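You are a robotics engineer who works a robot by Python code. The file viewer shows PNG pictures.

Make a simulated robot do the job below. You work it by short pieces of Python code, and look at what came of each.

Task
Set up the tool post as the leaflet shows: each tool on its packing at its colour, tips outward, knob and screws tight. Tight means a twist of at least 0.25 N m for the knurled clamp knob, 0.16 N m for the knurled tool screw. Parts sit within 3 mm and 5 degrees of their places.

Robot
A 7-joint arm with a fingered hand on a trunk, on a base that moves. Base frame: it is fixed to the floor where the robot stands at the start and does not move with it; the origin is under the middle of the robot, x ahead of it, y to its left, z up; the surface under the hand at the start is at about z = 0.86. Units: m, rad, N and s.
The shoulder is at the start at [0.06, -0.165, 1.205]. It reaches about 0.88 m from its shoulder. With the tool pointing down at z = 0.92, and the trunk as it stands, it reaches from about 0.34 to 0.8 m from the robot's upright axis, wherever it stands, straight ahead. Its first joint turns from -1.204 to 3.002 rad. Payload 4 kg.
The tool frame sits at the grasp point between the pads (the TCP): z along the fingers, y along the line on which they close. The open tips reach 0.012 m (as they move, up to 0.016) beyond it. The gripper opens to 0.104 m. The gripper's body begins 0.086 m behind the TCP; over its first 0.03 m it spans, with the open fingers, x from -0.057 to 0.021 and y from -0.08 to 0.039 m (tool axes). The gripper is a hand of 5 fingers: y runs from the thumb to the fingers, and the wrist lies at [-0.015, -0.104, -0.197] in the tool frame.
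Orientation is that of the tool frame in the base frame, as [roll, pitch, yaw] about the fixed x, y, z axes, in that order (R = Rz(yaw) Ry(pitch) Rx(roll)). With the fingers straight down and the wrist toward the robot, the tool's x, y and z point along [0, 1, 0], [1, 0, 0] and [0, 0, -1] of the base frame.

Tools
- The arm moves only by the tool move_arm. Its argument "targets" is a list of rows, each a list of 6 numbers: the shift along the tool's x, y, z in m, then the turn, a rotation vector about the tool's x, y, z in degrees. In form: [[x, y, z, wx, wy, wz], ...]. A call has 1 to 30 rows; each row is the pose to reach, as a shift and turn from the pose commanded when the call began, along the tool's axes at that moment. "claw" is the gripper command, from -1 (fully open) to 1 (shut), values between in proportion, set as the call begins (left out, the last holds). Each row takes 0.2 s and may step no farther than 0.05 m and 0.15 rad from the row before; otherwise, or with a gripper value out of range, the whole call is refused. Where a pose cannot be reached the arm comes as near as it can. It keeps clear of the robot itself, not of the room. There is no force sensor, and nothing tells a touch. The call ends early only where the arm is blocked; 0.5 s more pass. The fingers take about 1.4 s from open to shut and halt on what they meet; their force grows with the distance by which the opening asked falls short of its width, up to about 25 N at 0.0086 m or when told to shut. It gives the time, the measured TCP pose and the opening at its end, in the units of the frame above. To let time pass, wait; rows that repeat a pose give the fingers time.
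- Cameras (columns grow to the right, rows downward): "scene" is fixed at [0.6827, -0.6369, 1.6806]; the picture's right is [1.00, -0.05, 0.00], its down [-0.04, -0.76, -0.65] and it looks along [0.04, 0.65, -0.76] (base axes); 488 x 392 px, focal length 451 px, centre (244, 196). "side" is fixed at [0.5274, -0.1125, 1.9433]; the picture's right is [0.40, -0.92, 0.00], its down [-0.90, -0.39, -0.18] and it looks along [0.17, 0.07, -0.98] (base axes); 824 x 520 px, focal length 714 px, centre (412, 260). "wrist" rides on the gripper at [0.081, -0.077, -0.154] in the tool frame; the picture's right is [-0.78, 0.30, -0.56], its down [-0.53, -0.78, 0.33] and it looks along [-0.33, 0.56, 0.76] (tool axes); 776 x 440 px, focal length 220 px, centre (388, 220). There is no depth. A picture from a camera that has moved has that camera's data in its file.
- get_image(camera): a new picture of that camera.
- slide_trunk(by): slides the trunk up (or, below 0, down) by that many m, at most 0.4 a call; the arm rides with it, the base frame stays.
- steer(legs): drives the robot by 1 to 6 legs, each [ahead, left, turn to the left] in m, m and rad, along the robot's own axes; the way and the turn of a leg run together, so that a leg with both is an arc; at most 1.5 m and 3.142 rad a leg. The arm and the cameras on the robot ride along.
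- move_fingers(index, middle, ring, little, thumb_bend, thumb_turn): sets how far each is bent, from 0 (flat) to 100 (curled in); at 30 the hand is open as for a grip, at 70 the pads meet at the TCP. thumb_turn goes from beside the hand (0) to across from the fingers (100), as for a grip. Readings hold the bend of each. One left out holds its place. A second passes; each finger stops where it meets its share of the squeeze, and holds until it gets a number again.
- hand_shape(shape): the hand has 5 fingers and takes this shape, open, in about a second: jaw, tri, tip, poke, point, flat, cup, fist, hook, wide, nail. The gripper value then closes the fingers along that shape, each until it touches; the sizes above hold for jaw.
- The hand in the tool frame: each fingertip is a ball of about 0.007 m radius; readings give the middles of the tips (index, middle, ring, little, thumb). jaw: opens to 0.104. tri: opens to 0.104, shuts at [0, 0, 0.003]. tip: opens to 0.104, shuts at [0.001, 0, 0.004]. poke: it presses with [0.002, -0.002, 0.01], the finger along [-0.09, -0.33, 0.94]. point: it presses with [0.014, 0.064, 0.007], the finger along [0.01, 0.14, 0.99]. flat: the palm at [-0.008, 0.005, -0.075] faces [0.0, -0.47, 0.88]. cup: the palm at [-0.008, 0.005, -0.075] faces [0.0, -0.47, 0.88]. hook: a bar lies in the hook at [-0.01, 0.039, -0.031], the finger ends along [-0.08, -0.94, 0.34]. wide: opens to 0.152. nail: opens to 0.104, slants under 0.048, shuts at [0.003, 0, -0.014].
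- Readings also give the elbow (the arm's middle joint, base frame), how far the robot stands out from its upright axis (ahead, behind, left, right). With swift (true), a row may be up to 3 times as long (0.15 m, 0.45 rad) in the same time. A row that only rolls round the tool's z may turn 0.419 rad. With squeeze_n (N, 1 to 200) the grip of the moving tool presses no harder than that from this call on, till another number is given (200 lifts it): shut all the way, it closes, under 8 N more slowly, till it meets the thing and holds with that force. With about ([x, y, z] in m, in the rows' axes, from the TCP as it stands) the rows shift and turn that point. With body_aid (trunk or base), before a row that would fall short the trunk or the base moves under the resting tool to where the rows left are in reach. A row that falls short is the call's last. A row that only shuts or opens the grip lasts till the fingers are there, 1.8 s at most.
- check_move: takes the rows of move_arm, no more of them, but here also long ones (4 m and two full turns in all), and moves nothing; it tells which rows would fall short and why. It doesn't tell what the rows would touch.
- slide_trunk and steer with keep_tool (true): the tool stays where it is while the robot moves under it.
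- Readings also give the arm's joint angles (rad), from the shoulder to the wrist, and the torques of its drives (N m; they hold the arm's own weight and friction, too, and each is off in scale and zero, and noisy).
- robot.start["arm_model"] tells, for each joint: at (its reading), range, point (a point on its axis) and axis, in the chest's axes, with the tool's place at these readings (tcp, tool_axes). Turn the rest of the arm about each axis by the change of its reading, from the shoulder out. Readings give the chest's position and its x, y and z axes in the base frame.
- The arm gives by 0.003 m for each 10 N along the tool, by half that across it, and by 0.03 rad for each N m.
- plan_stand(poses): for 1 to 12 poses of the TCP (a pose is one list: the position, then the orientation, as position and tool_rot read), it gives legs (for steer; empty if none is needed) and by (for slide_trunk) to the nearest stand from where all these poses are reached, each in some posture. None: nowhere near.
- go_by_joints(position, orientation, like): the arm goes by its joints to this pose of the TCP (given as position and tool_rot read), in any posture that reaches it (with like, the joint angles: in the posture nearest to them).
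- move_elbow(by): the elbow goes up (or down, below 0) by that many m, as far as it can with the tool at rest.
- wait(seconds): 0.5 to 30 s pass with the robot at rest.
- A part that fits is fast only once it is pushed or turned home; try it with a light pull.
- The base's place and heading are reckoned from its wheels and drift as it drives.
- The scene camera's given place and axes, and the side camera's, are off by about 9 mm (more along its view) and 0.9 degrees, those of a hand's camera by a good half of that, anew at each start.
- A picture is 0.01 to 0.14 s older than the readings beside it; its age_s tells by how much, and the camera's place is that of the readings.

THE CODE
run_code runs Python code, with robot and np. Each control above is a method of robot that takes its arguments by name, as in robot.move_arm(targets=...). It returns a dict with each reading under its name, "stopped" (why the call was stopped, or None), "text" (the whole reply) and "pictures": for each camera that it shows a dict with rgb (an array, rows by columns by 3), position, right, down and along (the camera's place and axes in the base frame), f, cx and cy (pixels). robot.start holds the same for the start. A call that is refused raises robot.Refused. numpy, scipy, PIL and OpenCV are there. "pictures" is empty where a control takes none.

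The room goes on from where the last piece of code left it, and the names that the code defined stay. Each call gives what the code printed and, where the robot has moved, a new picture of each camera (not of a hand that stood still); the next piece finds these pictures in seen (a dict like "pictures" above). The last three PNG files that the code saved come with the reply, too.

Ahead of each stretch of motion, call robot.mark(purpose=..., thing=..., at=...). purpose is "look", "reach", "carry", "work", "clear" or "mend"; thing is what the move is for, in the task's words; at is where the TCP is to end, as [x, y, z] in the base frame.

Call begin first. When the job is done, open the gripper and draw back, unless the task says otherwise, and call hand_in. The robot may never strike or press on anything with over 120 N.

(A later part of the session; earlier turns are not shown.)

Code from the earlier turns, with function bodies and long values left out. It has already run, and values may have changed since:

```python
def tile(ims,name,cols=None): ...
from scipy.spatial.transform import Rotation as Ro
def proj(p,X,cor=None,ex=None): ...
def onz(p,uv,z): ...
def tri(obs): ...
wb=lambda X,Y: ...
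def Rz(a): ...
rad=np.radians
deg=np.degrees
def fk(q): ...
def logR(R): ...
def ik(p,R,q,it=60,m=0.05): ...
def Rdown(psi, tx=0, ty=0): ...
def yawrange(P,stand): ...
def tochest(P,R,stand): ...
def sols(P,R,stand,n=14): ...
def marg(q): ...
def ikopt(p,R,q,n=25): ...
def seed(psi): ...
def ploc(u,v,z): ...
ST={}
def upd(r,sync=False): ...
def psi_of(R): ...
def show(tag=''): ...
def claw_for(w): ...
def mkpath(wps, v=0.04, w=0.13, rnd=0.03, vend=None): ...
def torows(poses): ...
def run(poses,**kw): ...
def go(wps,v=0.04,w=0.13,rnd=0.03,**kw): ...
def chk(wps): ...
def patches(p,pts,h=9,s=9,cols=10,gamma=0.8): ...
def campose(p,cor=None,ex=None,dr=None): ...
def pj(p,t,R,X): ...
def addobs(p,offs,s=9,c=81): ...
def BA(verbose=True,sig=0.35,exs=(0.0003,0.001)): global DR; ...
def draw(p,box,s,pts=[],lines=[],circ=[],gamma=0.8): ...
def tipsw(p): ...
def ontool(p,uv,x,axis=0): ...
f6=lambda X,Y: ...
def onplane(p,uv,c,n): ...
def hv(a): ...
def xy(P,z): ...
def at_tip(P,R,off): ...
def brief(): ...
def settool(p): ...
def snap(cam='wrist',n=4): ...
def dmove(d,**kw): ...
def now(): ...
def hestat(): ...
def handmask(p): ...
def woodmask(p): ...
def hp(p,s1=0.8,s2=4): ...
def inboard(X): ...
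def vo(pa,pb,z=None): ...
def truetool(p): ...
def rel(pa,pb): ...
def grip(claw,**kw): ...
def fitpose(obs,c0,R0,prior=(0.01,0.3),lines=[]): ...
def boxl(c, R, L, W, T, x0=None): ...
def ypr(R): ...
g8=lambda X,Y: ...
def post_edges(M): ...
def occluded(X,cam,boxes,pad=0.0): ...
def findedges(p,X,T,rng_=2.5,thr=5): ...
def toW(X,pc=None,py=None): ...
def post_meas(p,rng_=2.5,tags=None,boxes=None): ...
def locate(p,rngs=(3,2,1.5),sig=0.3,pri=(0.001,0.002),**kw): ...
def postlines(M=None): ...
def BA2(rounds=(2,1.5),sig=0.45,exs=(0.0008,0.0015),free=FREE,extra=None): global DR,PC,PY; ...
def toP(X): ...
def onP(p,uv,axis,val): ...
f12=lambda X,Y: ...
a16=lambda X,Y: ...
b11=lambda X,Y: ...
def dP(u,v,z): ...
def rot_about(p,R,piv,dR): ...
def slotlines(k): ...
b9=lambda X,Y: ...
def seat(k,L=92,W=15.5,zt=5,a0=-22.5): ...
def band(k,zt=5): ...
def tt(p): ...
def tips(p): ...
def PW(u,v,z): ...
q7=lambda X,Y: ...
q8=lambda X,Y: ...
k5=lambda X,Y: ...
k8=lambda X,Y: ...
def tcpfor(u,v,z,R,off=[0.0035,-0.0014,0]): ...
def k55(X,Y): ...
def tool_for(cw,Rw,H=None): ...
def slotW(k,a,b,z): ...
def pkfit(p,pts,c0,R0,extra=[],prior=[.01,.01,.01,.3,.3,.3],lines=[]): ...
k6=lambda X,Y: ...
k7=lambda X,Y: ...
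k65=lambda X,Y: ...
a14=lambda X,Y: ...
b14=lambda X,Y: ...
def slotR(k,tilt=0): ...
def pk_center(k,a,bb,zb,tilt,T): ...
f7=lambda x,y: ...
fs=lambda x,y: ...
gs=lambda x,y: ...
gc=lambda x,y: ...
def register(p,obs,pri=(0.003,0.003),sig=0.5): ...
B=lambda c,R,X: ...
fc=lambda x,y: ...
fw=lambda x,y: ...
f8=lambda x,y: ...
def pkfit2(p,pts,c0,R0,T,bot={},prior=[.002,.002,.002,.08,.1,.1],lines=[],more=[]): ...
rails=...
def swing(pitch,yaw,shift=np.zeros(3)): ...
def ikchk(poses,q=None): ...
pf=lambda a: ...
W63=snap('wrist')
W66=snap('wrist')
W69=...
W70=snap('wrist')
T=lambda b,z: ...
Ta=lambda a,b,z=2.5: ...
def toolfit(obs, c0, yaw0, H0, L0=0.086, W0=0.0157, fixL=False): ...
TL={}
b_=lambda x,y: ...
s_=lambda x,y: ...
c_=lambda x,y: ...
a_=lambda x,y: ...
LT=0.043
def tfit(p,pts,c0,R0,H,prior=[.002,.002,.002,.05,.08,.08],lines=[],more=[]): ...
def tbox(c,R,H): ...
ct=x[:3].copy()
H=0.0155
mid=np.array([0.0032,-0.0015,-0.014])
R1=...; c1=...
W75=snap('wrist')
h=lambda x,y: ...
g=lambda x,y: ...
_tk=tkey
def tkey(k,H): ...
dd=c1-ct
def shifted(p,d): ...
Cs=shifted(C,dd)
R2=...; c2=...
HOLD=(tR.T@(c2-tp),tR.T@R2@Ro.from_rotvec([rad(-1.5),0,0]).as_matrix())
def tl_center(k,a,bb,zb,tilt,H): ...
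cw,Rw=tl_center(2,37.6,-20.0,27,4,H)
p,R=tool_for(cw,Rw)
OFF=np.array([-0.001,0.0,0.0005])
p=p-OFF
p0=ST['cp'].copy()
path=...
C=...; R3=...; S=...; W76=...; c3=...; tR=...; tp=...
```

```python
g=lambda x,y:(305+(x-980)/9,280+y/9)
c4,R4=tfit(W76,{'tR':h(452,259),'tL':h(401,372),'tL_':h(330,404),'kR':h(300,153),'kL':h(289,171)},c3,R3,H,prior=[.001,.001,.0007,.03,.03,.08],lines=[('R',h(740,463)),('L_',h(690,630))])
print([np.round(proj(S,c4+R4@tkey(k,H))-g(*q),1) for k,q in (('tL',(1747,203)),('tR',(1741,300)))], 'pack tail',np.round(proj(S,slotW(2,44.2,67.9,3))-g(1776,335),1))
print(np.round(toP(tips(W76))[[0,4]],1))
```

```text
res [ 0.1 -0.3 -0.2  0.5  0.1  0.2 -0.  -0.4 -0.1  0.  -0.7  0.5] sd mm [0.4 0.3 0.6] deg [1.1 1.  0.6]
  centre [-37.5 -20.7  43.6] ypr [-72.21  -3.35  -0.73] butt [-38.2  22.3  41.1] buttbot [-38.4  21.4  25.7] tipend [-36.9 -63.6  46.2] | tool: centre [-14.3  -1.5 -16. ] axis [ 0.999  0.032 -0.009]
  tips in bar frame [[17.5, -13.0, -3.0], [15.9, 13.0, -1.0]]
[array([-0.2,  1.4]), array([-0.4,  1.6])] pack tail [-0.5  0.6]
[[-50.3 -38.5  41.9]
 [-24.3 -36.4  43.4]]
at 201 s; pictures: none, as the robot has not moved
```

```python
piv=c4+R4@[0.016,0,0]
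p,R=rot_about(ST['cp'],ST['cR'],piv,Rz(rad(-0.6))); p=p+dP(0,-1.0,0)
pe=p+dP(0.6,0,-22.3)
robot.mark(purpose='carry',thing='red tool',at=[float(v) for v in pe])
run([(p+dP(0,0,-3),R),(p+dP(0,0,-8),R),(p+dP(0.5,0,-13),R),(p+dP(0.6,0,-18),R),(p+dP(0.6,0,-21),R),(pe,R)]); show(); brief()
W77=snap('wrist'); locate(W77,pri=(0.001,0.0015)); tp,tR=tt(W77)
print(np.round(toP(tips(W77))[[0,4]],1))
cs,Rs=tl_center(2,36.4,-22.6,3,0,H)
tile([draw(W77,(310,200,450,320),8,lines=tbox(cs,Rs,H)[:1],gamma=0.7)],'a.png',1)
```

```text
t 202.3 p [ 0.603  -0.0302  0.9061] psi -161.4 err mm [-0.6  0.8  1.1] deg [-0.14 -0.27 -0.03] w 0.0099 stop None q [1.707, 0.806, -2.089, 1.431, -0.97, 1.674, 0.773]
   tips [0.0028, 0.012, -0.0131] [0.002, -0.014, -0.0152] bend [74.0, 100.0, 100.0, 100.0, 50.0, 100.0] tq [12.55, -0.32, 6.71, -0.64, 0.96, 0.41, 0.01]
  locate n 133 med 0.25 ex [ 0.  -0.5  0.   1.   0.4 -3.1]
true [ 0.6034 -0.0319  0.9061] psi -161.19 true-cmd mm [-0.2 -0.9  1.1] deg [-0.19 -0.22 -0.29]
[[-49.4 -40.6  21.5]
 [-23.4 -38.8  23. ]]
at 202 s; pictures: scene, wrist, side, a.png
```

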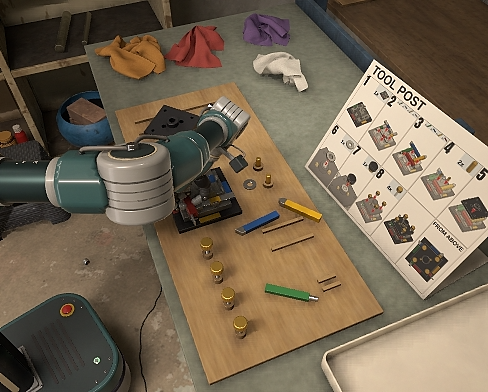

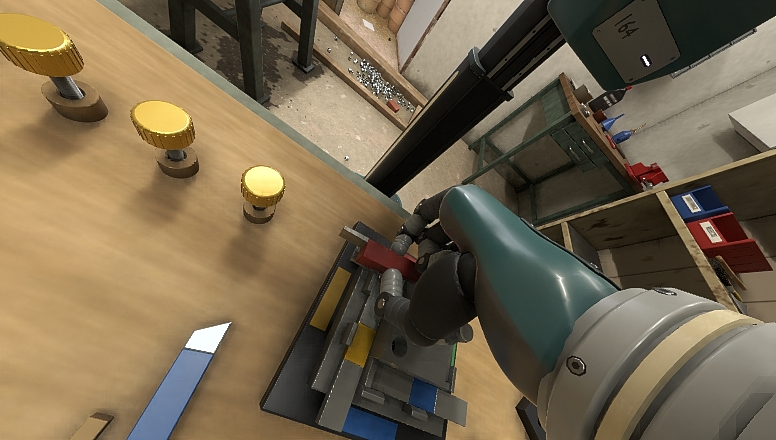

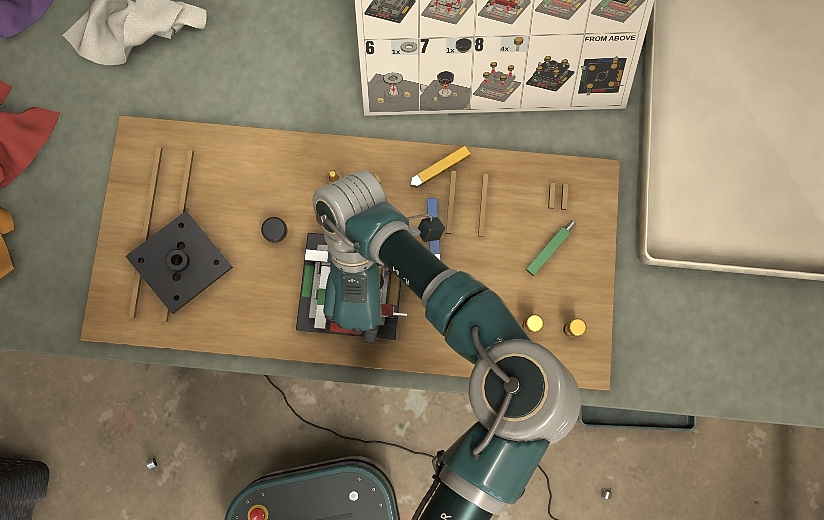

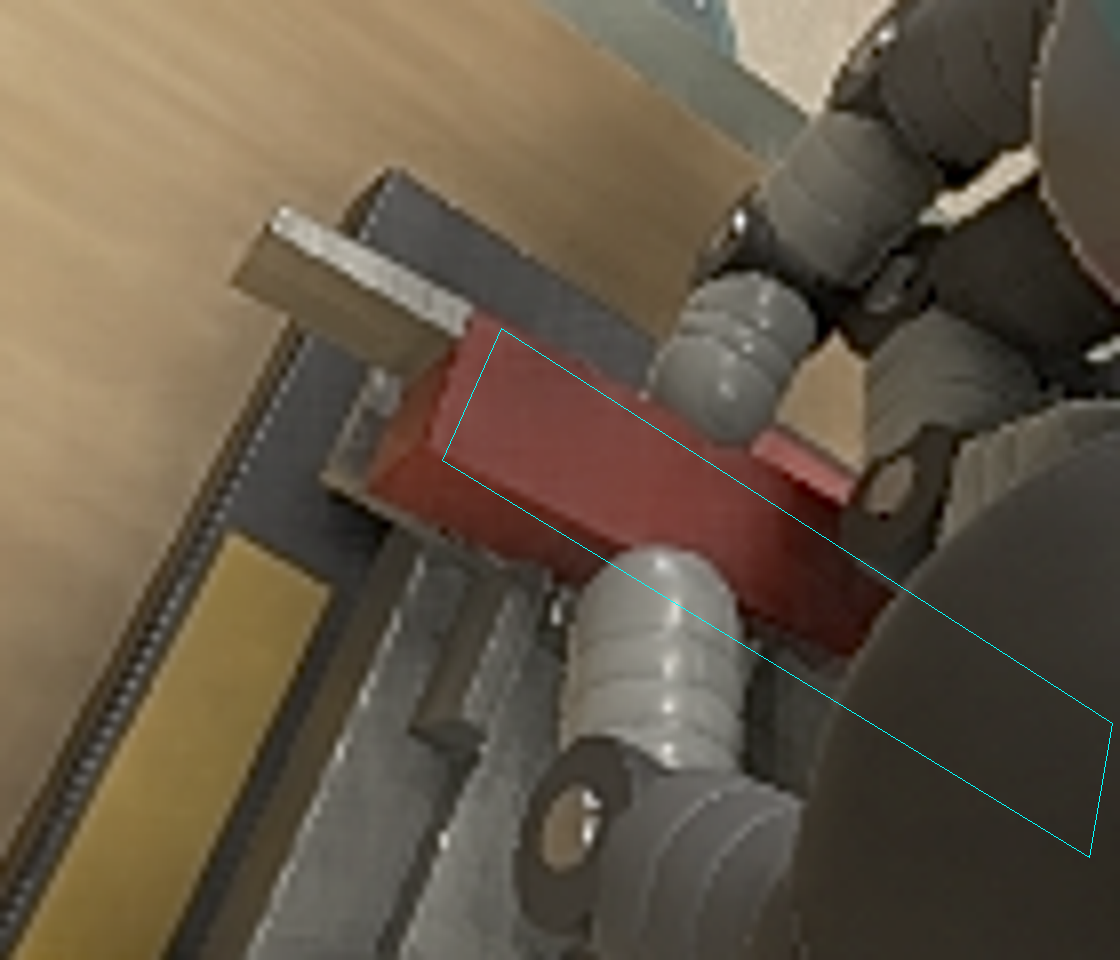

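```python
h=lambda x,y:(310+x/8,200+y/8)
S=snap('side',8); C=snap('scene',8)
c5,R5=tfit(W77,{'tR':h(476,312),'tL':h(428,445),'tL_':h(366,487),'kR':h(286,205),'kL':h(273,228)},c4+dP(0.6,-1,-20),R4,H,prior=[.001,.001,.003,.05,.2,.08],lines=[('R',h(840,510)),('L',h(600,535))])
tile([draw(S,(305,280,415,345),9,lines=tbox(c5,R5,H)[:1]),draw(C,(160,170,230,235),13,lines=tbox(c5,R5,H)[:1])],'a.png',2)
```

```text
res [ 0.1 -0.5 -0.6 -0.  -0.4  0.4  0.5  0.2  0.6  0.3 -0.4  0.2] sd mm [0.7 0.2 1.2] deg [1.3 1.4 0.8]
  centre [-37.5 -24.1  23.6] ypr [-70.51   3.74   0.99] butt [-39.5  18.7  26.4] buttbot [-39.2  19.8  11. ] tipend [-35.5 -67.   20.8] | tool: centre [-13.1  -0.4 -16.3] axis [ 0.994 -0.013  0.113]
  tips in bar frame [[16.0, -12.7, -0.9], [15.3, 13.4, 0.2]]
at 202 s; pictures: a.png
```

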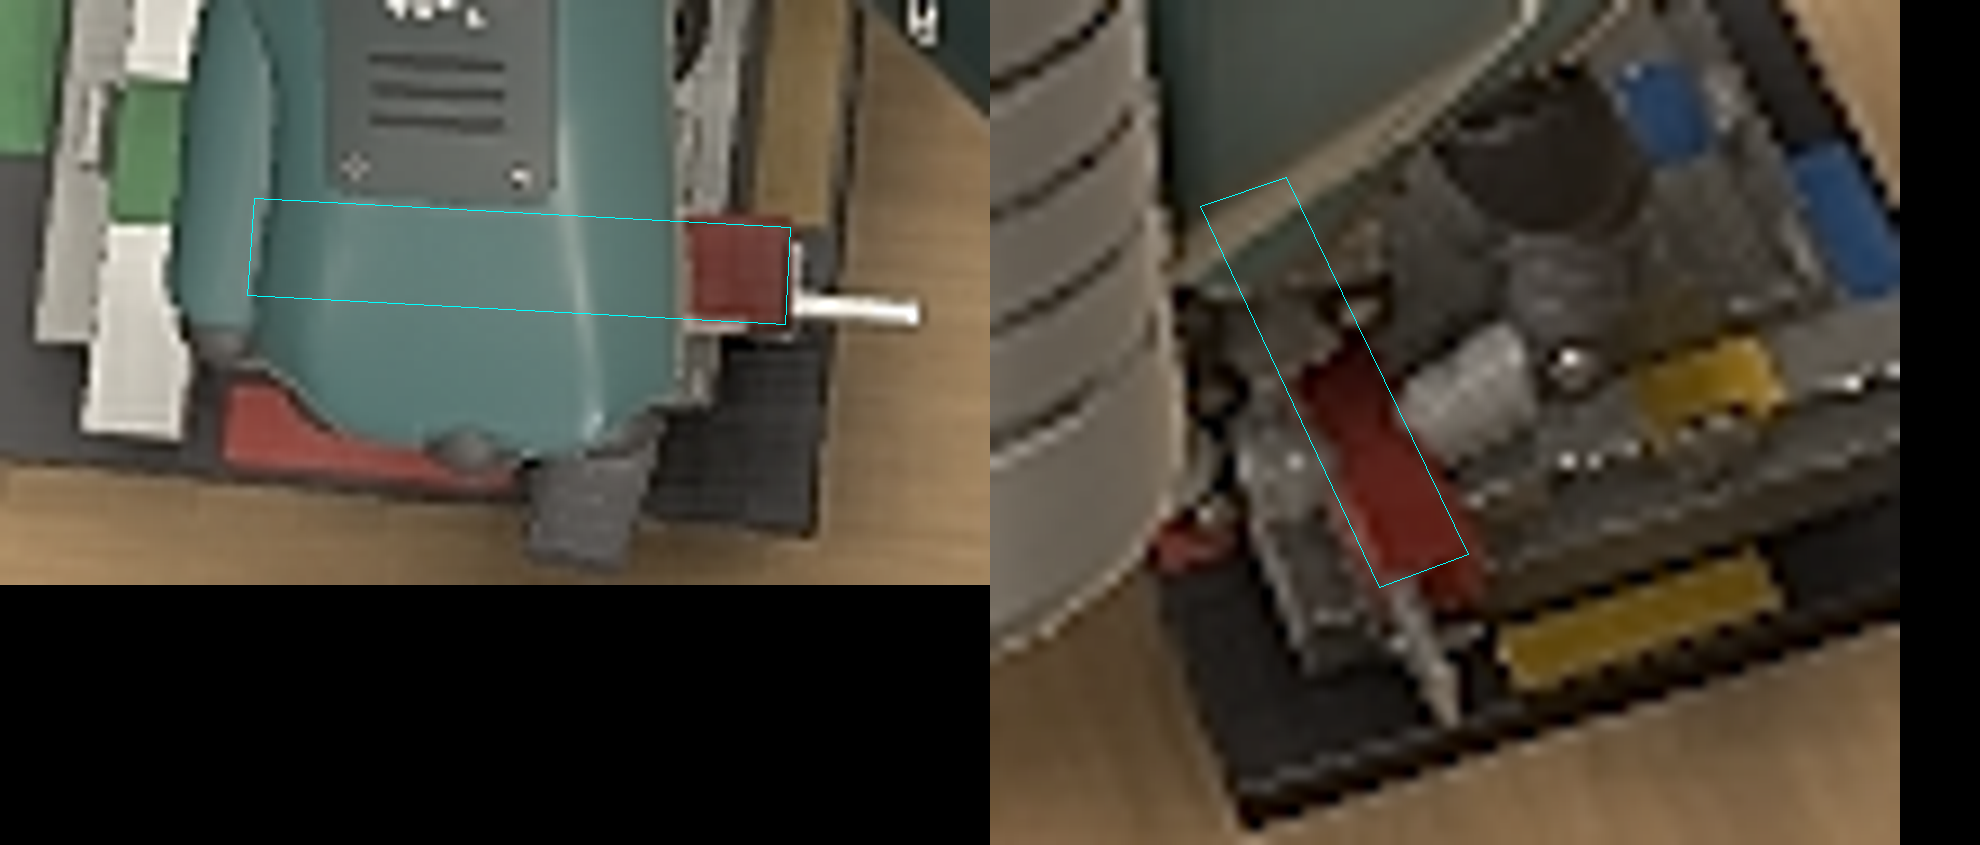

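```python
piv=c5+R5@[0.0155,0,0]
p,R=rot_about(ST['cp'],ST['cR'],piv,Rz(rad(-2.8)))
p1,R1_=rot_about(ST['cp'],ST['cR'],piv,Rz(rad(-1.6)))
run([(p1+dP(0,0.5,0),R1_),(p+dP(0,1.4,-0.3),R),(p+dP(0,2.0,-1.2),R)]); show(); brief()
W78=snap('wrist'); locate(W78,pri=(0.001,0.0015)); tp,tR=tt(W78)
print(np.round(toP(tips(W78))[[0,4]],1))
tile([draw(W78,(310,200,450,320),8,lines=tbox(cs,Rs,H)[:1],gamma=0.7)],'a.png',1)
```

```text
t 203.1 p [ 0.6033 -0.0291  0.9036] psi -164.6 err mm [ 0.2 -0.1 -0.2] deg [ 0.01 -0.1   0.38] w 0.0098 stop None q [1.702, 0.815, -2.086, 1.431, -0.953, 1.655, 0.815]
   tips [0.0028, 0.012, -0.0131] [0.002, -0.014, -0.0152] bend [74.0, 100.0, 100.0, 100.0, 50.0, 100.0] tq [14.1, 0.19, 8.44, -0.7, 1.15, 0.43, 0.05]
  locate n 129 med 0.23 ex [-0.3  0.1 -0.   4.8 -0.3 -0.7]
true [ 0.6025 -0.0303  0.9047] psi -164.36 true-cmd mm [-0.6 -1.3  0.8] deg [-0.18 -0.28  0.08]
[[-50.  -38.2  20. ]
 [-23.9 -37.8  21.5]]
at 203 s; pictures: scene, wrist, side, a.png
```

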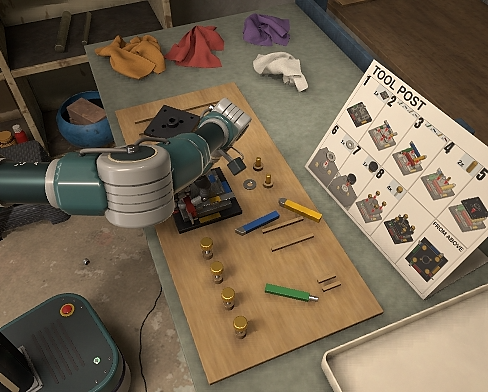

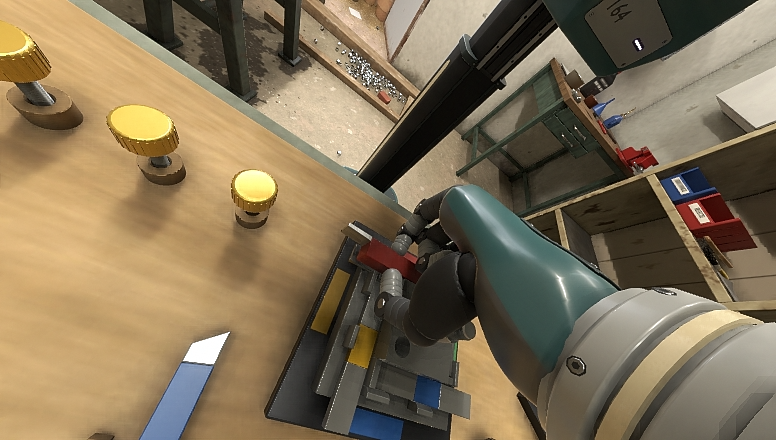

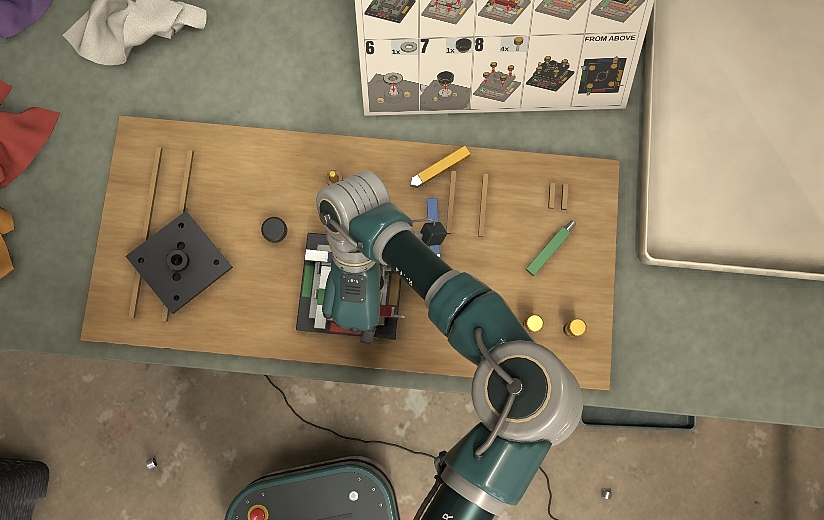

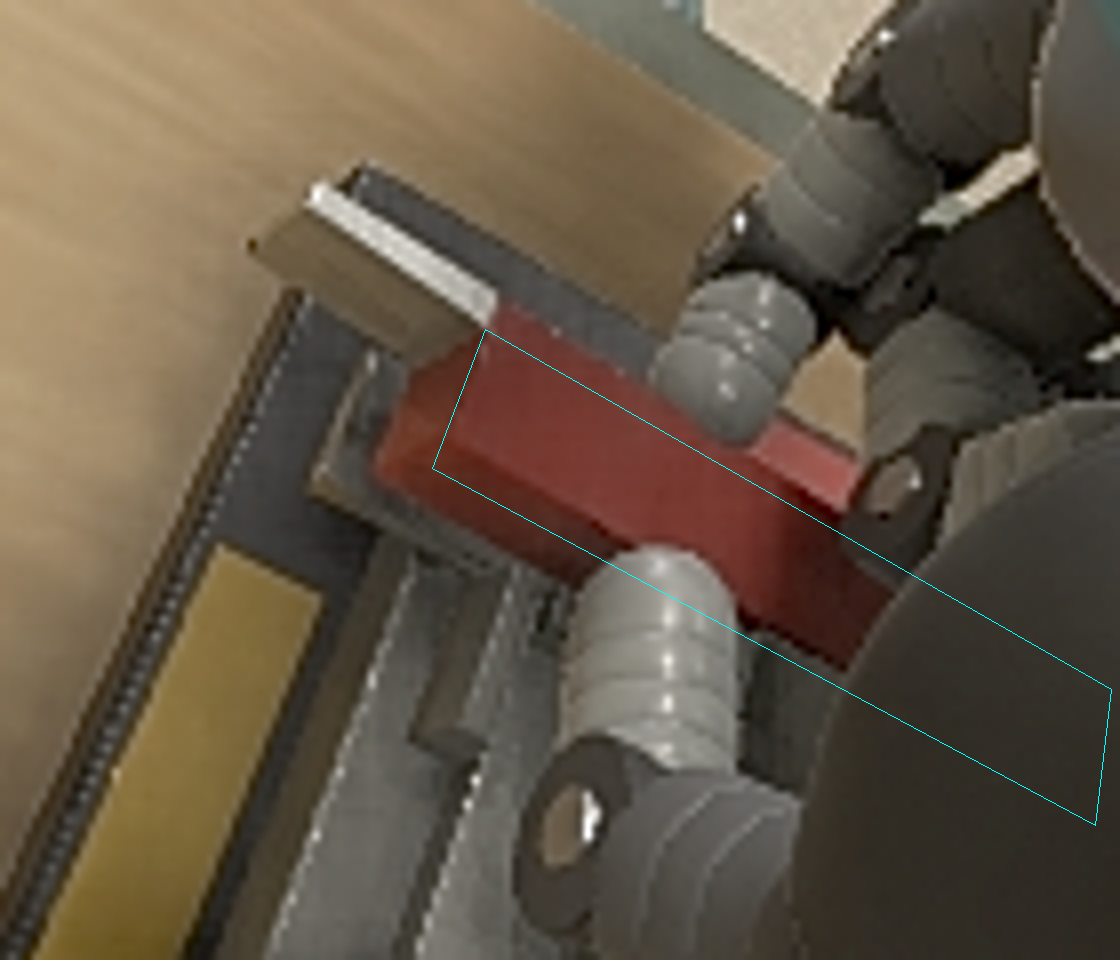

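```python
c5,R5=tfit(W78,{'tR':h(503,296),'tL':h(443,431),'tL_':h(372,473),'kR':h(321,180),'kL':h(308,203)},c5+dP(0,2,-1.5),Rz(rad(-2.8))@R5,H,prior=[.001,.001,.002,.05,.2,.08],lines=[('R',h(840,515)),('L',h(600,532))])
print([np.round(onP(W78,h(*q),2,3),1) for q in ((311,483),(371,350))])
```

```text
res [-0.2  0.  -0.   0.1 -0.2 -0.2  0.1  0.1  0.1  0.2 -0.  -0.4] sd mm [0.6 0.3 1. ] deg [1.2 1.4 0.9]
  centre [-36.2 -21.9  22.3] ypr [-75.63  -0.49   0.39] butt [-34.4  21.1  21.9] buttbot [-34.3  20.9   6.4] tipend [-38.1 -64.9  22.7] | tool: centre [-13.6  -1.3 -16.4] axis [0.999 0.022 0.039]
  tips in bar frame [[16.8, -13.0, -2.4], [15.4, 13.0, -1.0]]
[array([-28. , -69.3,   3. ]), array([-43.9, -68.9,   3. ])]
at 203 s; pictures: none, as the robot has not moved
```

```python
p,R=rot_about(ST['cp'],ST['cR'],c5+R5@[-0.02,0,0],Rz(rad(0.9))); p=p+dP(0,0.9,-0.3)
run([(p,R)])
robot.mark(purpose='clear',thing='red tool',at=[float(v) for v in p+dP(0,-6,35)])
run([(p,R),(p,R),(p+dP(0,-1,8),R),(p+dP(0,-4,22),R),(p+dP(0,-6,35),R)],claw=claw_for(0.028)); show(); brief()
W79=snap('wrist'); locate(W79,pri=(0.001,0.0015)); tp,tR=tt(W79)
tile([draw(W79,(300,210,440,330),8,lines=tbox(cs,Rs,H)[:1],gamma=0.7)],'a.png',1)
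LTR=tri([(W66,(711,44)),(W70,(651,75)),(W69,(632,117)),(W63,(731,46))]); LBR=onz(S,(626,108),0.862); LBL=onz(S,(365,116),0.862)
ln=np.cross(LBR-LBL,LTR-LBR); ln/=np.linalg.norm(ln); ln*=np.sign(ln[2]); print(toP(LTR),ln)
x=TL['yellow']; cy=x[:3]; Ry_=Rz(x[3])
for psi in (deg(x[3])+90-360,deg(x[3])-90):
    Q=Rdown(psi); pp=at_tip(cy+Ry_@[0.017,0,-0.003],Q,mid)
    print(psi,'cam clear',(pp+Q@[0.081,-0.077,-0.154]-LBL)@ln,'wrist clear',(pp+Q@[-0.015,-0.104,-0.197]-LBL)@ln)
    ikchk(mkpath([(pp+[0,0,0.1],Rdown((psi-164)/2)),(pp,Q)]))
```

```text
t 206.1 p [ 0.605  -0.0345  0.9396] psi -163.6 err mm [-0.1 -0.7  1.1] deg [-0.03 -0.21  0.19] w 0.0291 stop None q [1.761, 0.845, -2.066, 1.461, -0.944, 1.721, 0.826]
   tips [0.0014, 0.0214, -0.0144] [0.0024, -0.0221, -0.0149] bend [71.0, 93.0, 95.0, 97.0, 50.0, 100.0] tq [13.57, -0.81, 7.43, -1.41, 0.89, 0.43, -0.08]
  locate n 159 med 0.26 ex [ 1.5  0.1 -0.6 -0.6 -5.9 -2. ]
true [ 0.6039 -0.0353  0.9385] psi -163.40 true-cmd mm [-1.2 -1.5  0. ] deg [ 0.15 -0.14  0.04]
[ 475.0556 -383.9839  227.4563] [-0.797  -0.355   0.4887]
-125.80870320560891 cam clear 0.07557753207083363 wrist clear 0.1183343406210344
ik [(True, np.float64(0.26)), (True, np.float64(0.2)), (True, np.float64(0.14)), (True, np.float64(0.05)), (False, np.float64(0.0)), (False, np.float64(0.0)), (False, np.float64(0.04)), (False, np.float64(0.05)), (False, np.float64(0.04)), (False, np.float64(0.03))] (False, np.float64(0.03)) [ 1.52  0.32 -2.53  0.33 -0.87  1.77 -0.5 ]
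54.19129679439109 cam clear 0.25770552581867107 wrist clear 0.25697754243205573
ik [(True, np.float64(0.26)), (True, np.float64(0.19)), (True, np.float64(0.18)), (True, np.float64(0.23)), (True, np.float64(0.33)), (True, np.float64(0.48)), (True, np.float64(0.66)), (True, np.float64(0.69)), (True, np.float64(0.72)), (True, np.float64(0.06)), (False, np.float64(0.0))] (False, np.float64(0.0)) [ 1.61  1.07 -2.03  1.33 -1.68  0.47 -3.  ]
at 206 s; pictures: scene, wrist, side, a.png
```

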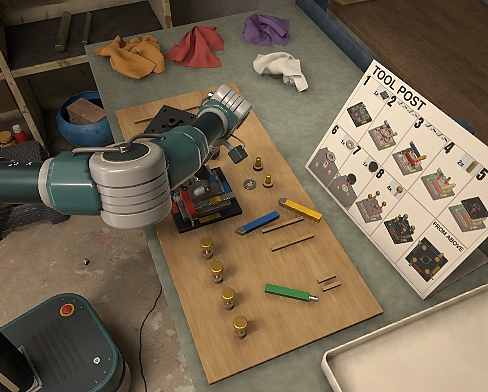

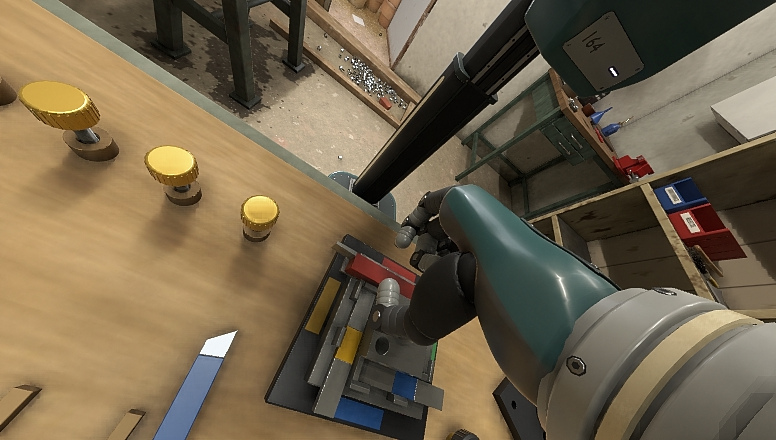

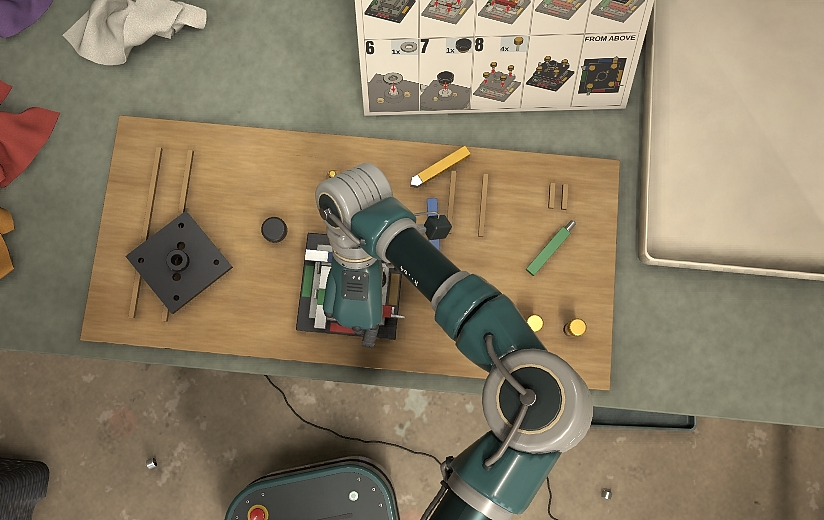

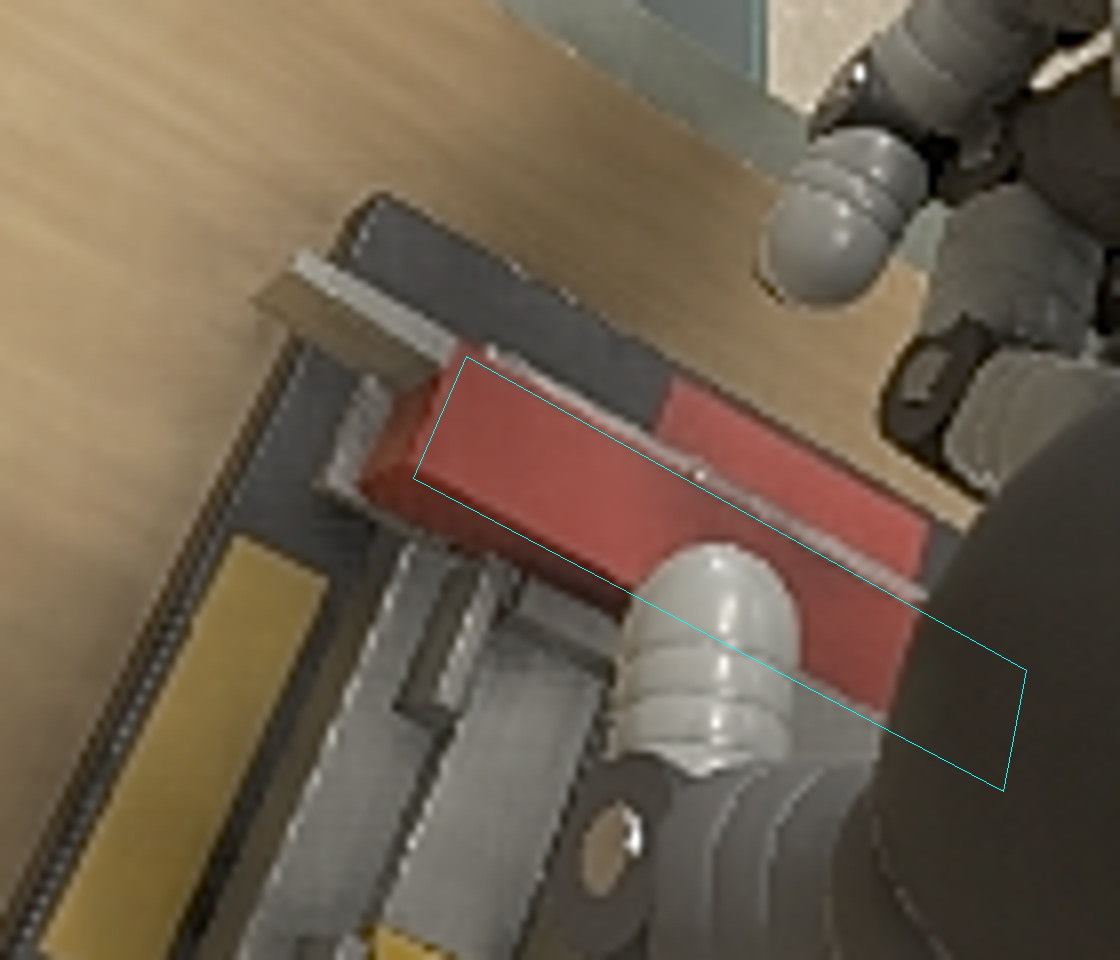

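```python
r=ST['r']; Rc=np.array(r['chest axes']).T; pc=np.array(r['chest position']); print(pc)
q0=np.array([1.7,1.1,-2.1,1.35,-1.9,0.5,-2.7])
for dz in (0,0.06,0.12,-0.08):
  for ty in (0,-8,8):
    Q=Rdown(54.2,0,ty); pp=at_tip(cy+Ry_@[0.015,0,-0.003],Q,mid)
    q,ok=ikopt(Rc.T@(pp-pc-[0,0,dz]),Rc.T@Q,q0,n=30)
    print(dz,ty,ok,round(marg(q),2),np.round(q,2))
q0=np.array([1.52,0.4,-2.2,0.5,-1.0,1.7,-0.2])
for dz in (0,-0.06,-0.12):
  for ty in (0,10):
    Q=Rdown(-125.8,0,ty); pp=at_tip(cy+Ry_@[0.015,0,-0.003],Q,mid)
    q,ok=ikopt(Rc.T@(pp-pc-[0,0,dz]),Rc.T@Q,q0,n=30)
    print(dz,ty,ok,round(marg(q),2),np.round(q,2))
```

```text
[ 0.0846 -0.0712  1.2017]
0 0 False 0.0 [ 1.75  1.1  -2.19  1.31 -1.65  0.45 -3.  ]
0 -8 False 0.0 [ 1.91  0.94 -2.57  1.3  -1.52  0.27 -3.  ]
0 8 False 0.0 [ 1.59  1.08 -2.03  1.33 -1.56  0.47 -3.  ]
0.06 0 False 0.0 [ 1.5   1.02 -2.06  1.23 -1.69  0.35 -3.  ]
0.06 -8 False 0.0 [ 1.76  0.88 -2.57  1.19 -1.5   0.15 -3.  ]
0.06 8 False 0.0 [ 1.5   1.02 -2.08  1.25 -1.56  0.34 -3.  ]
0.12 0 False 0.0 [ 1.58  0.9  -2.44  1.1  -1.49  0.11 -3.  ]
0.12 -8 False 0.0 [ 1.53  0.82 -2.44  1.07 -1.53  0.09 -3.  ]
0.12 8 False 0.0 [ 1.26  1.   -1.85  1.15 -1.7   0.31 -3.  ]
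-0.08 0 False 0.0 [ 1.78  1.14 -2.03  1.4  -1.66  0.65 -3.  ]
-0.08 -8 False 0.0 [ 2.11  1.   -2.57  1.39 -1.53  0.44 -3.  ]
-0.08 8 False 0.0 [ 1.46  1.14 -1.59  1.4  -1.66  0.77 -3.  ]
0 0 False 0.0 [ 1.4   0.24 -2.3   0.03 -1.11  1.87 -0.62]
0 10 False 0.0 [ 1.38  0.21 -2.37  0.03 -1.17  1.81 -0.51]
-0.06 0 False 0.0 [ 1.48  0.24 -2.29  0.03 -1.16  1.95 -0.65]
-0.06 10 False 0.0 [ 1.47  0.21 -2.36  0.03 -1.21  1.89 -0.55]
-0.12 0 False 0.0 [ 1.57  0.24 -2.31  0.03 -1.18  2.01 -0.68]
-0.12 10 False 0.0 [ 1.56  0.21 -2.36  0.03 -1.26  1.97 -0.59]
at 206 s; pictures: none, as the robot has not moved
```

```python
def best(psi,tx=0,ty=0,P=None,q0=None,dz=0):
    Q=Rdown(psi,tx,ty); pp=at_tip(P,Q,mid)
    q,ok=ikopt(Rc.T@(pp-pc-[0,0,dz]),Rc.T@Q,q0,n=30); return ok,round(marg(q),2),np.round(q,2)
Pp=cy+Ry_@[0.015,0,-0.003]
for ty in (0,-10,-20):
  for psi in (38,42,46,50,54): print(ty,psi,best(psi,0,ty,Pp,np.array([1.7,1.1,-2.1,1.35,-1.9,0.5,-2.7])))
for ty in (0,15,25):
  for psi in (-95,-105,-115,-126): print(ty,psi,best(psi,0,ty,Pp,np.array([1.52,0.4,-2.2,0.5,-1.0,1.7,-0.2])))
```

```text
0 38 (False, np.float64(0.0), array([ 1.47,  1.01, -1.85,  1.18, -1.57,  0.57, -3.  ]))
0 42 (False, np.float64(0.0), array([ 1.44,  1.05, -1.78,  1.22, -1.65,  0.59, -3.  ]))
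0 46 (False, np.float64(0.0), array([ 1.69,  1.02, -2.18,  1.25, -1.51,  0.44, -3.  ]))
0 50 (False, np.float64(0.0), array([ 1.76,  1.03, -2.29,  1.28, -1.52,  0.4 , -3.  ]))
0 54 (False, np.float64(0.0), array([ 1.62,  1.08, -2.05,  1.32, -1.68,  0.47, -3.  ]))
-10 38 (True, np.float64(0.28), array([ 1.6 ,  0.98, -2.05,  1.26, -1.86,  0.56, -2.72]))
-10 42 (True, np.float64(0.15), array([ 1.64,  0.97, -2.12,  1.24, -1.74,  0.5 , -2.86]))
-10 46 (False, np.float64(0.0), array([ 1.71,  0.94, -2.26,  1.23, -1.57,  0.42, -3.  ]))
-10 50 (False, np.float64(0.0), array([ 1.69,  1.  , -2.19,  1.27, -1.68,  0.44, -3.  ]))
-10 54 (False, np.float64(0.0), array([ 1.74,  1.  , -2.27,  1.3 , -1.7 ,  0.39, -3.  ]))
-20 38 (True, np.float64(0.46), array([ 1.55,  0.97, -1.97,  1.33, -2.2 ,  0.7 , -2.54]))
-20 42 (True, np.float64(0.39), array([ 1.59,  0.97, -2.04,  1.33, -2.14,  0.62, -2.62]))
-20 46 (True, np.float64(0.3), array([ 1.63,  0.97, -2.12,  1.32, -2.07,  0.55, -2.7 ]))
-20 50 (True, np.float64(0.21), array([ 1.68,  0.96, -2.21,  1.31, -1.97,  0.46, -2.8 ]))
-20 54 (True, np.float64(0.08), array([ 1.74,  0.94, -2.32,  1.3 , -1.84,  0.38, -2.92]))
0 -95 (False, np.float64(0.0), array([ 1.38,  0.21, -2.43,  0.03, -1.23,  1.66, -1.06]))
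0 -105 (False, np.float64(0.0), array([ 1.38,  0.22, -2.39,  0.03, -1.2 ,  1.74, -0.92]))
0 -115 (False, np.float64(0.0), array([ 1.39,  0.23, -2.35,  0.03, -1.16,  1.81, -0.78]))
0 -126 (False, np.float64(0.0), array([ 1.4 ,  0.24, -2.3 ,  0.03, -1.11,  1.87, -0.61]))
15 -95 (True, np.float64(0.41), array([ 1.47,  0.47, -1.98,  0.67, -1.85,  1.6 , -0.54]))
15 -105 (True, np.float64(0.32), array([ 1.41,  0.33, -1.95,  0.35, -1.8 ,  1.65, -0.57]))
15 -115 (False, np.float64(0.0), array([ 1.36,  0.18, -2.44,  0.03, -1.24,  1.69, -0.6 ]))
15 -126 (False, np.float64(0.0), array([ 1.37,  0.19, -2.4 ,  0.03, -1.2 ,  1.78, -0.45]))
25 -95 (True, np.float64(0.44), array([ 1.47,  0.54, -1.99,  0.87, -1.99,  1.57, -0.3 ]))
25 -105 (True, np.float64(0.38), array([ 1.45,  0.43, -2.  ,  0.65, -1.89,  1.62, -0.28]))
25 -115 (False, np.float64(0.09), array([ 1.37,  0.18, -2.47,  0.12, -1.35,  1.62, -0.42]))
25 -126 (False, np.float64(0.0), array([ 1.35,  0.16, -2.46,  0.03, -1.27,  1.73, -0.33]))
at 206 s; pictures: none, as the robot has not moved
```

```python
for ty in (-18,-21,-24,-27):
    print(ty,'pick',best(53,0,ty,Pp,np.array([1.7,1.0,-2.2,1.3,-2.0,0.45,-2.7])),'place',best(-73.1,0,ty+4,slotW(3,36.4,38,20),np.array([1.7,0.5,-2.1,1.2,-1.3,1.8,-0.5])),best(-73.1,0,ty+4,slotW(3,36.4,38,80),np.array([1.7,0.5,-2.1,1.2,-1.3,1.8,-0.5]))[:2])
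```

```text
-18 pick (True, np.float64(0.02), array([ 1.74,  0.94, -2.31,  1.28, -1.75,  0.38, -2.98])) place (True, np.float64(0.27), array([ 1.76,  0.6 , -2.22,  1.37, -1.48,  1.74, -0.68])) (True, np.float64(0.21))
-21 pick (True, np.float64(0.15), array([ 1.72,  0.95, -2.27,  1.31, -1.94,  0.41, -2.85])) place (True, np.float64(0.25), array([ 1.76,  0.58, -2.23,  1.32, -1.44,  1.76, -0.74])) (True, np.float64(0.2))
-24 pick (True, np.float64(0.24), array([ 1.68,  0.96, -2.21,  1.34, -2.09,  0.46, -2.76])) place (True, np.float64(0.23), array([ 1.75,  0.55, -2.25,  1.27, -1.41,  1.78, -0.79])) (True, np.float64(0.18))
-27 pick (True, np.float64(0.31), array([ 1.65,  0.97, -2.16,  1.37, -2.23,  0.51, -2.69])) place (True, np.float64(0.21), array([ 1.74,  0.53, -2.26,  1.22, -1.37,  1.8 , -0.85])) (True, np.float64(0.16))
at 206 s; pictures: none, as the robot has not moved
```

```python
H=0.0131; ct=cy.copy(); Rt=Ry_
R=Rdown(53.5,0,-24); OF2=np.array([-0.0025,0.0005,0.001])
pg=at_tip(ct+Rt@[0.0165,0,-0.0033],R,mid)-OF2; print(pg)
p0=ST['cp'].copy()
path=mkpath([(p0+dP(10,-15,45),Rdown(-140)),(PW(80,-90,95),Rdown(-50,0,-8)),(pg+[0,0,0.075],Rdown(35,0,-24)),(pg+[0,0,0.018],R)],v=0.045,w=0.145,rnd=0.03)
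if ikchk(path):
    robot.mark(purpose='reach',thing='yellow tool',at=[float(v) for v in pg])
    run(path); show(); brief()
    W80=snap('wrist'); S=snap('side'); C=snap('scene')
    tile([draw(W80,(290,170,460,330),6,lines=tbox(ct,Rt,H)+rails)],'a.png')
```

```text
[ 0.8535 -0.0388  0.8709]
ik [(True, np.float64(0.26)), (True, np.float64(0.18)), (True, np.float64(0.16)), (True, np.float64(0.19)), (True, np.float64(0.26)), (True, np.float64(0.35)), (True, np.float64(0.5)), (True, np.float64(0.58)), (True, np.float64(0.47)), (True, np.float64(0.16))] (True, np.float64(0.16)) [ 1.69  0.99 -2.17  1.35 -2.05  0.5  -2.84]
 t 212.6 p [ 0.8535 -0.0387  0.8887] psi 53.6 err mm [ 0.   0.1 -0.2] deg [-0.13  0.11 -0.08] w 0.0286 stop None q [1.712, 0.99, -2.183, 1.374, -2.063, 0.501, -2.819]
   tips [0.0014, 0.0214, -0.0144] [0.0024, -0.0221, -0.0149] bend [71.0, 93.0, 95.0, 96.0, 50.0, 100.0] tq [13.77, 0.01, 7.84, -1.59, 0.09, -0.58, 0.12]
at 213 s; pictures: scene, wrist, side, a.png
```

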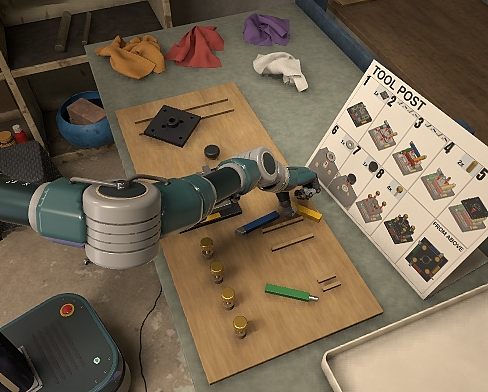

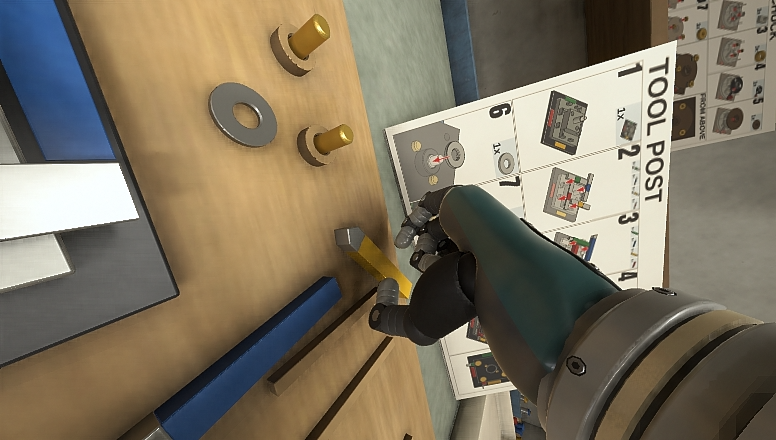

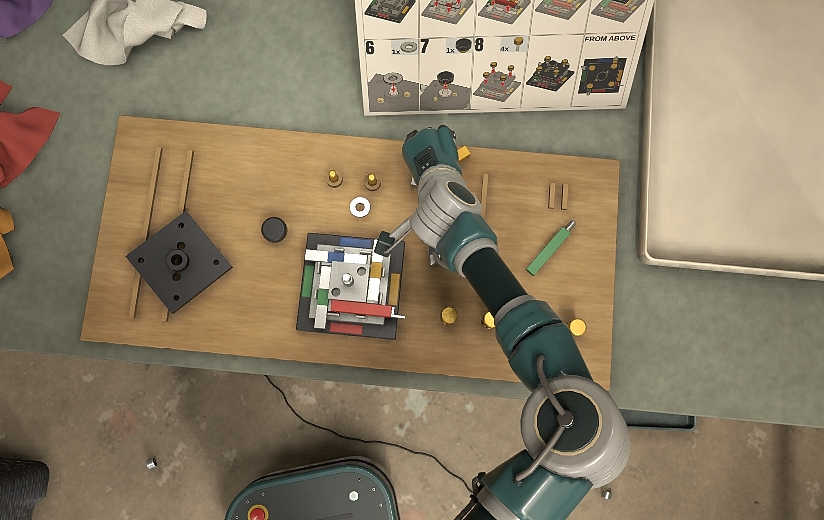

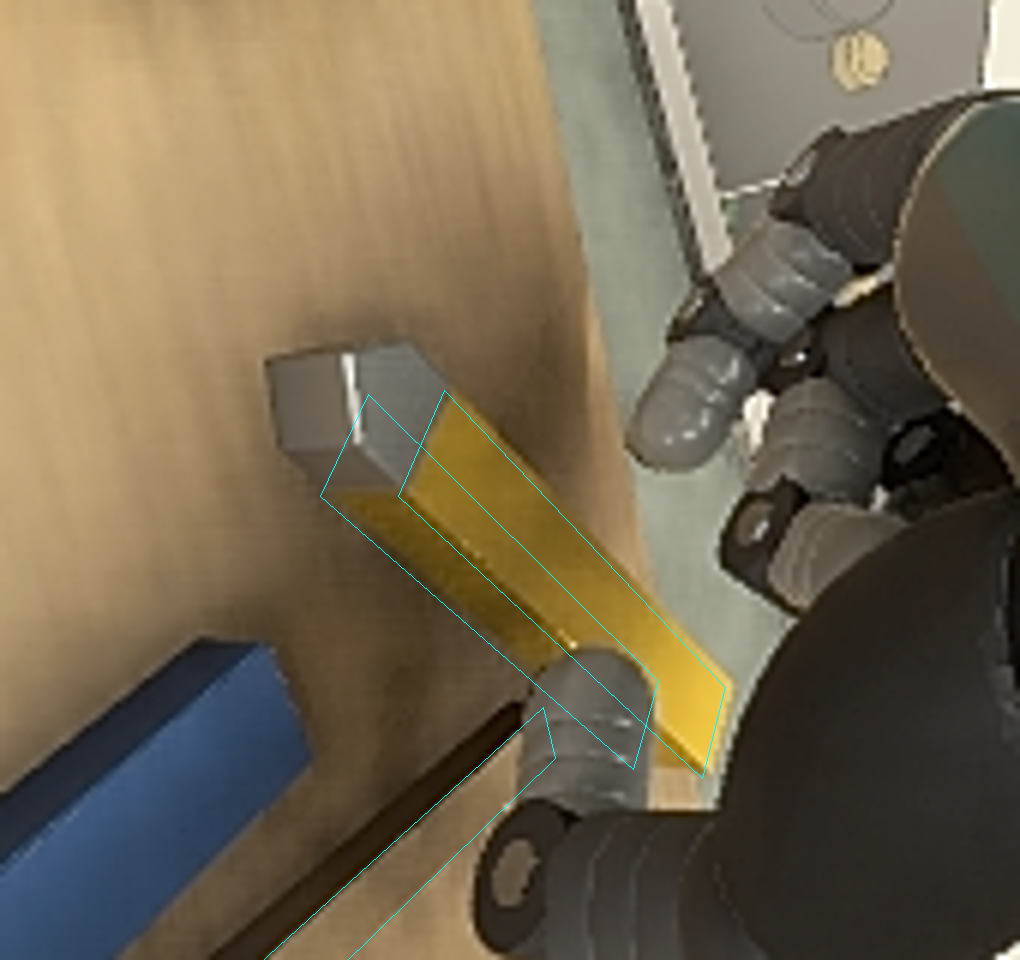

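```python
h=lambda x,y:(290+x/6,170+y/6)
_tk2=tkey
def tkey(k,H):
    if k=='yT': return np.array([0.0612,0,0])
    if k=='yT_': return np.array([0.0612,0,-H])
    return _tk2(k,H)
c1,R1=tfit(W80,{'tR':h(450,388),'tL':h(405,491),'tL_':h(330,490),'bR':h(733,682),'bL':h(710,775),'yT':h(347,354),'yT_':h(267,360)},ct,Rt,H,prior=[.003,.003,.0015,.005,.005,.02])
tt(W80)
```

```text
res [ 0.5 -0.1  0.5  0.3  0.1  0.5 -0.3  0.2 -0.2 -0.2 -0.5 -0.3 -0.1 -0.2] sd mm [0.7 0.2 0.6] deg [0.3 0.2 0.2]
  centre [ 202.8 -123.3  -11.3] ypr [144.21   0.2   -0.04] butt [ 228.9 -157.5  -11.2] buttbot [ 229.  -157.5  -24.3] tipend [176.8 -89.1 -11.5] | tool: centre [-4.4 -1.   3.8] axis [ 0.914 -0.009 -0.405]
  tips in bar frame [[12.5, -22.5, 14.4], [14.0, 21.0, 14.3]]
true [ 0.8545 -0.0395  0.8885] psi 53.68 true-cmd mm [ 1.  -0.8 -0.4] deg [-0.19 -0.12 -0.11]
at 213 s; pictures: none, as the robot has not moved
```

```python
R=ST['cR']; pg=ST['cp']+R1[:,0]*0.0018+[0,0,-0.0172]
robot.mark(purpose='reach',thing='yellow tool',at=[float(v) for v in pg])
run([(pg+[0,0,0.011],R),(pg+[0,0,0.0035],R),(pg,R)]); show()
run([(pg,R)]*6,claw=1,squeeze_n=22); show(); brief()
robot.mark(purpose='carry',thing='yellow tool',at=[float(v) for v in pg+[0,0,0.022]])
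run([(pg+[0,0,z],R) for z in (0.003,0.009,0.016,0.021,0.022)]); show(); brief()
W81=snap('wrist'); C=snap('scene'); S=snap('side')
tile([draw(W81,(310,190,450,320),7),draw(C,(280,180,340,235),14)],'a.png')
```

```text
t 213.5 p [ 0.8528 -0.0378  0.8728] psi 53.5 err mm [ 0.8 -0.1  1.1] deg [-0.04  0.11 -0.02] w 0.0286 stop None q [1.67, 0.979, -2.175, 1.358, -2.11, 0.482, -2.772]
 t 215.6 p [ 0.8524 -0.0375  0.8733] psi 53.6 err mm [0.4 0.2 1.6] deg [-0.18  0.11 -0.08] w 0.0088 stop None q [1.672, 0.979, -2.176, 1.358, -2.108, 0.48, -2.773]
   tips [0.0031, 0.012, -0.0128] [0.0037, -0.015, -0.0147] bend [74.0, 100.0, 100.0, 100.0, 50.0, 100.0] tq [12.97, 0.34, 7.02, -1.95, 0.24, -0.49, 0.08]
 t 217.1 p [ 0.852  -0.0372  0.8944] psi 53.5 err mm [-0.   0.5  0.7] deg [-0.04  0.11 -0.02] w 0.0084 stop None q [1.721, 0.997, -2.173, 1.389, -2.066, 0.52, -2.819]
   tips [0.0032, 0.0114, -0.0121] [0.0041, -0.0149, -0.0147] bend [74.0, 100.0, 100.0, 100.0, 50.0, 100.0] tq [15.46, -0.22, 8.85, -1.41, -0.04, -0.6, 0.09]
at 217 s; pictures: scene, wrist, side, a.png
```

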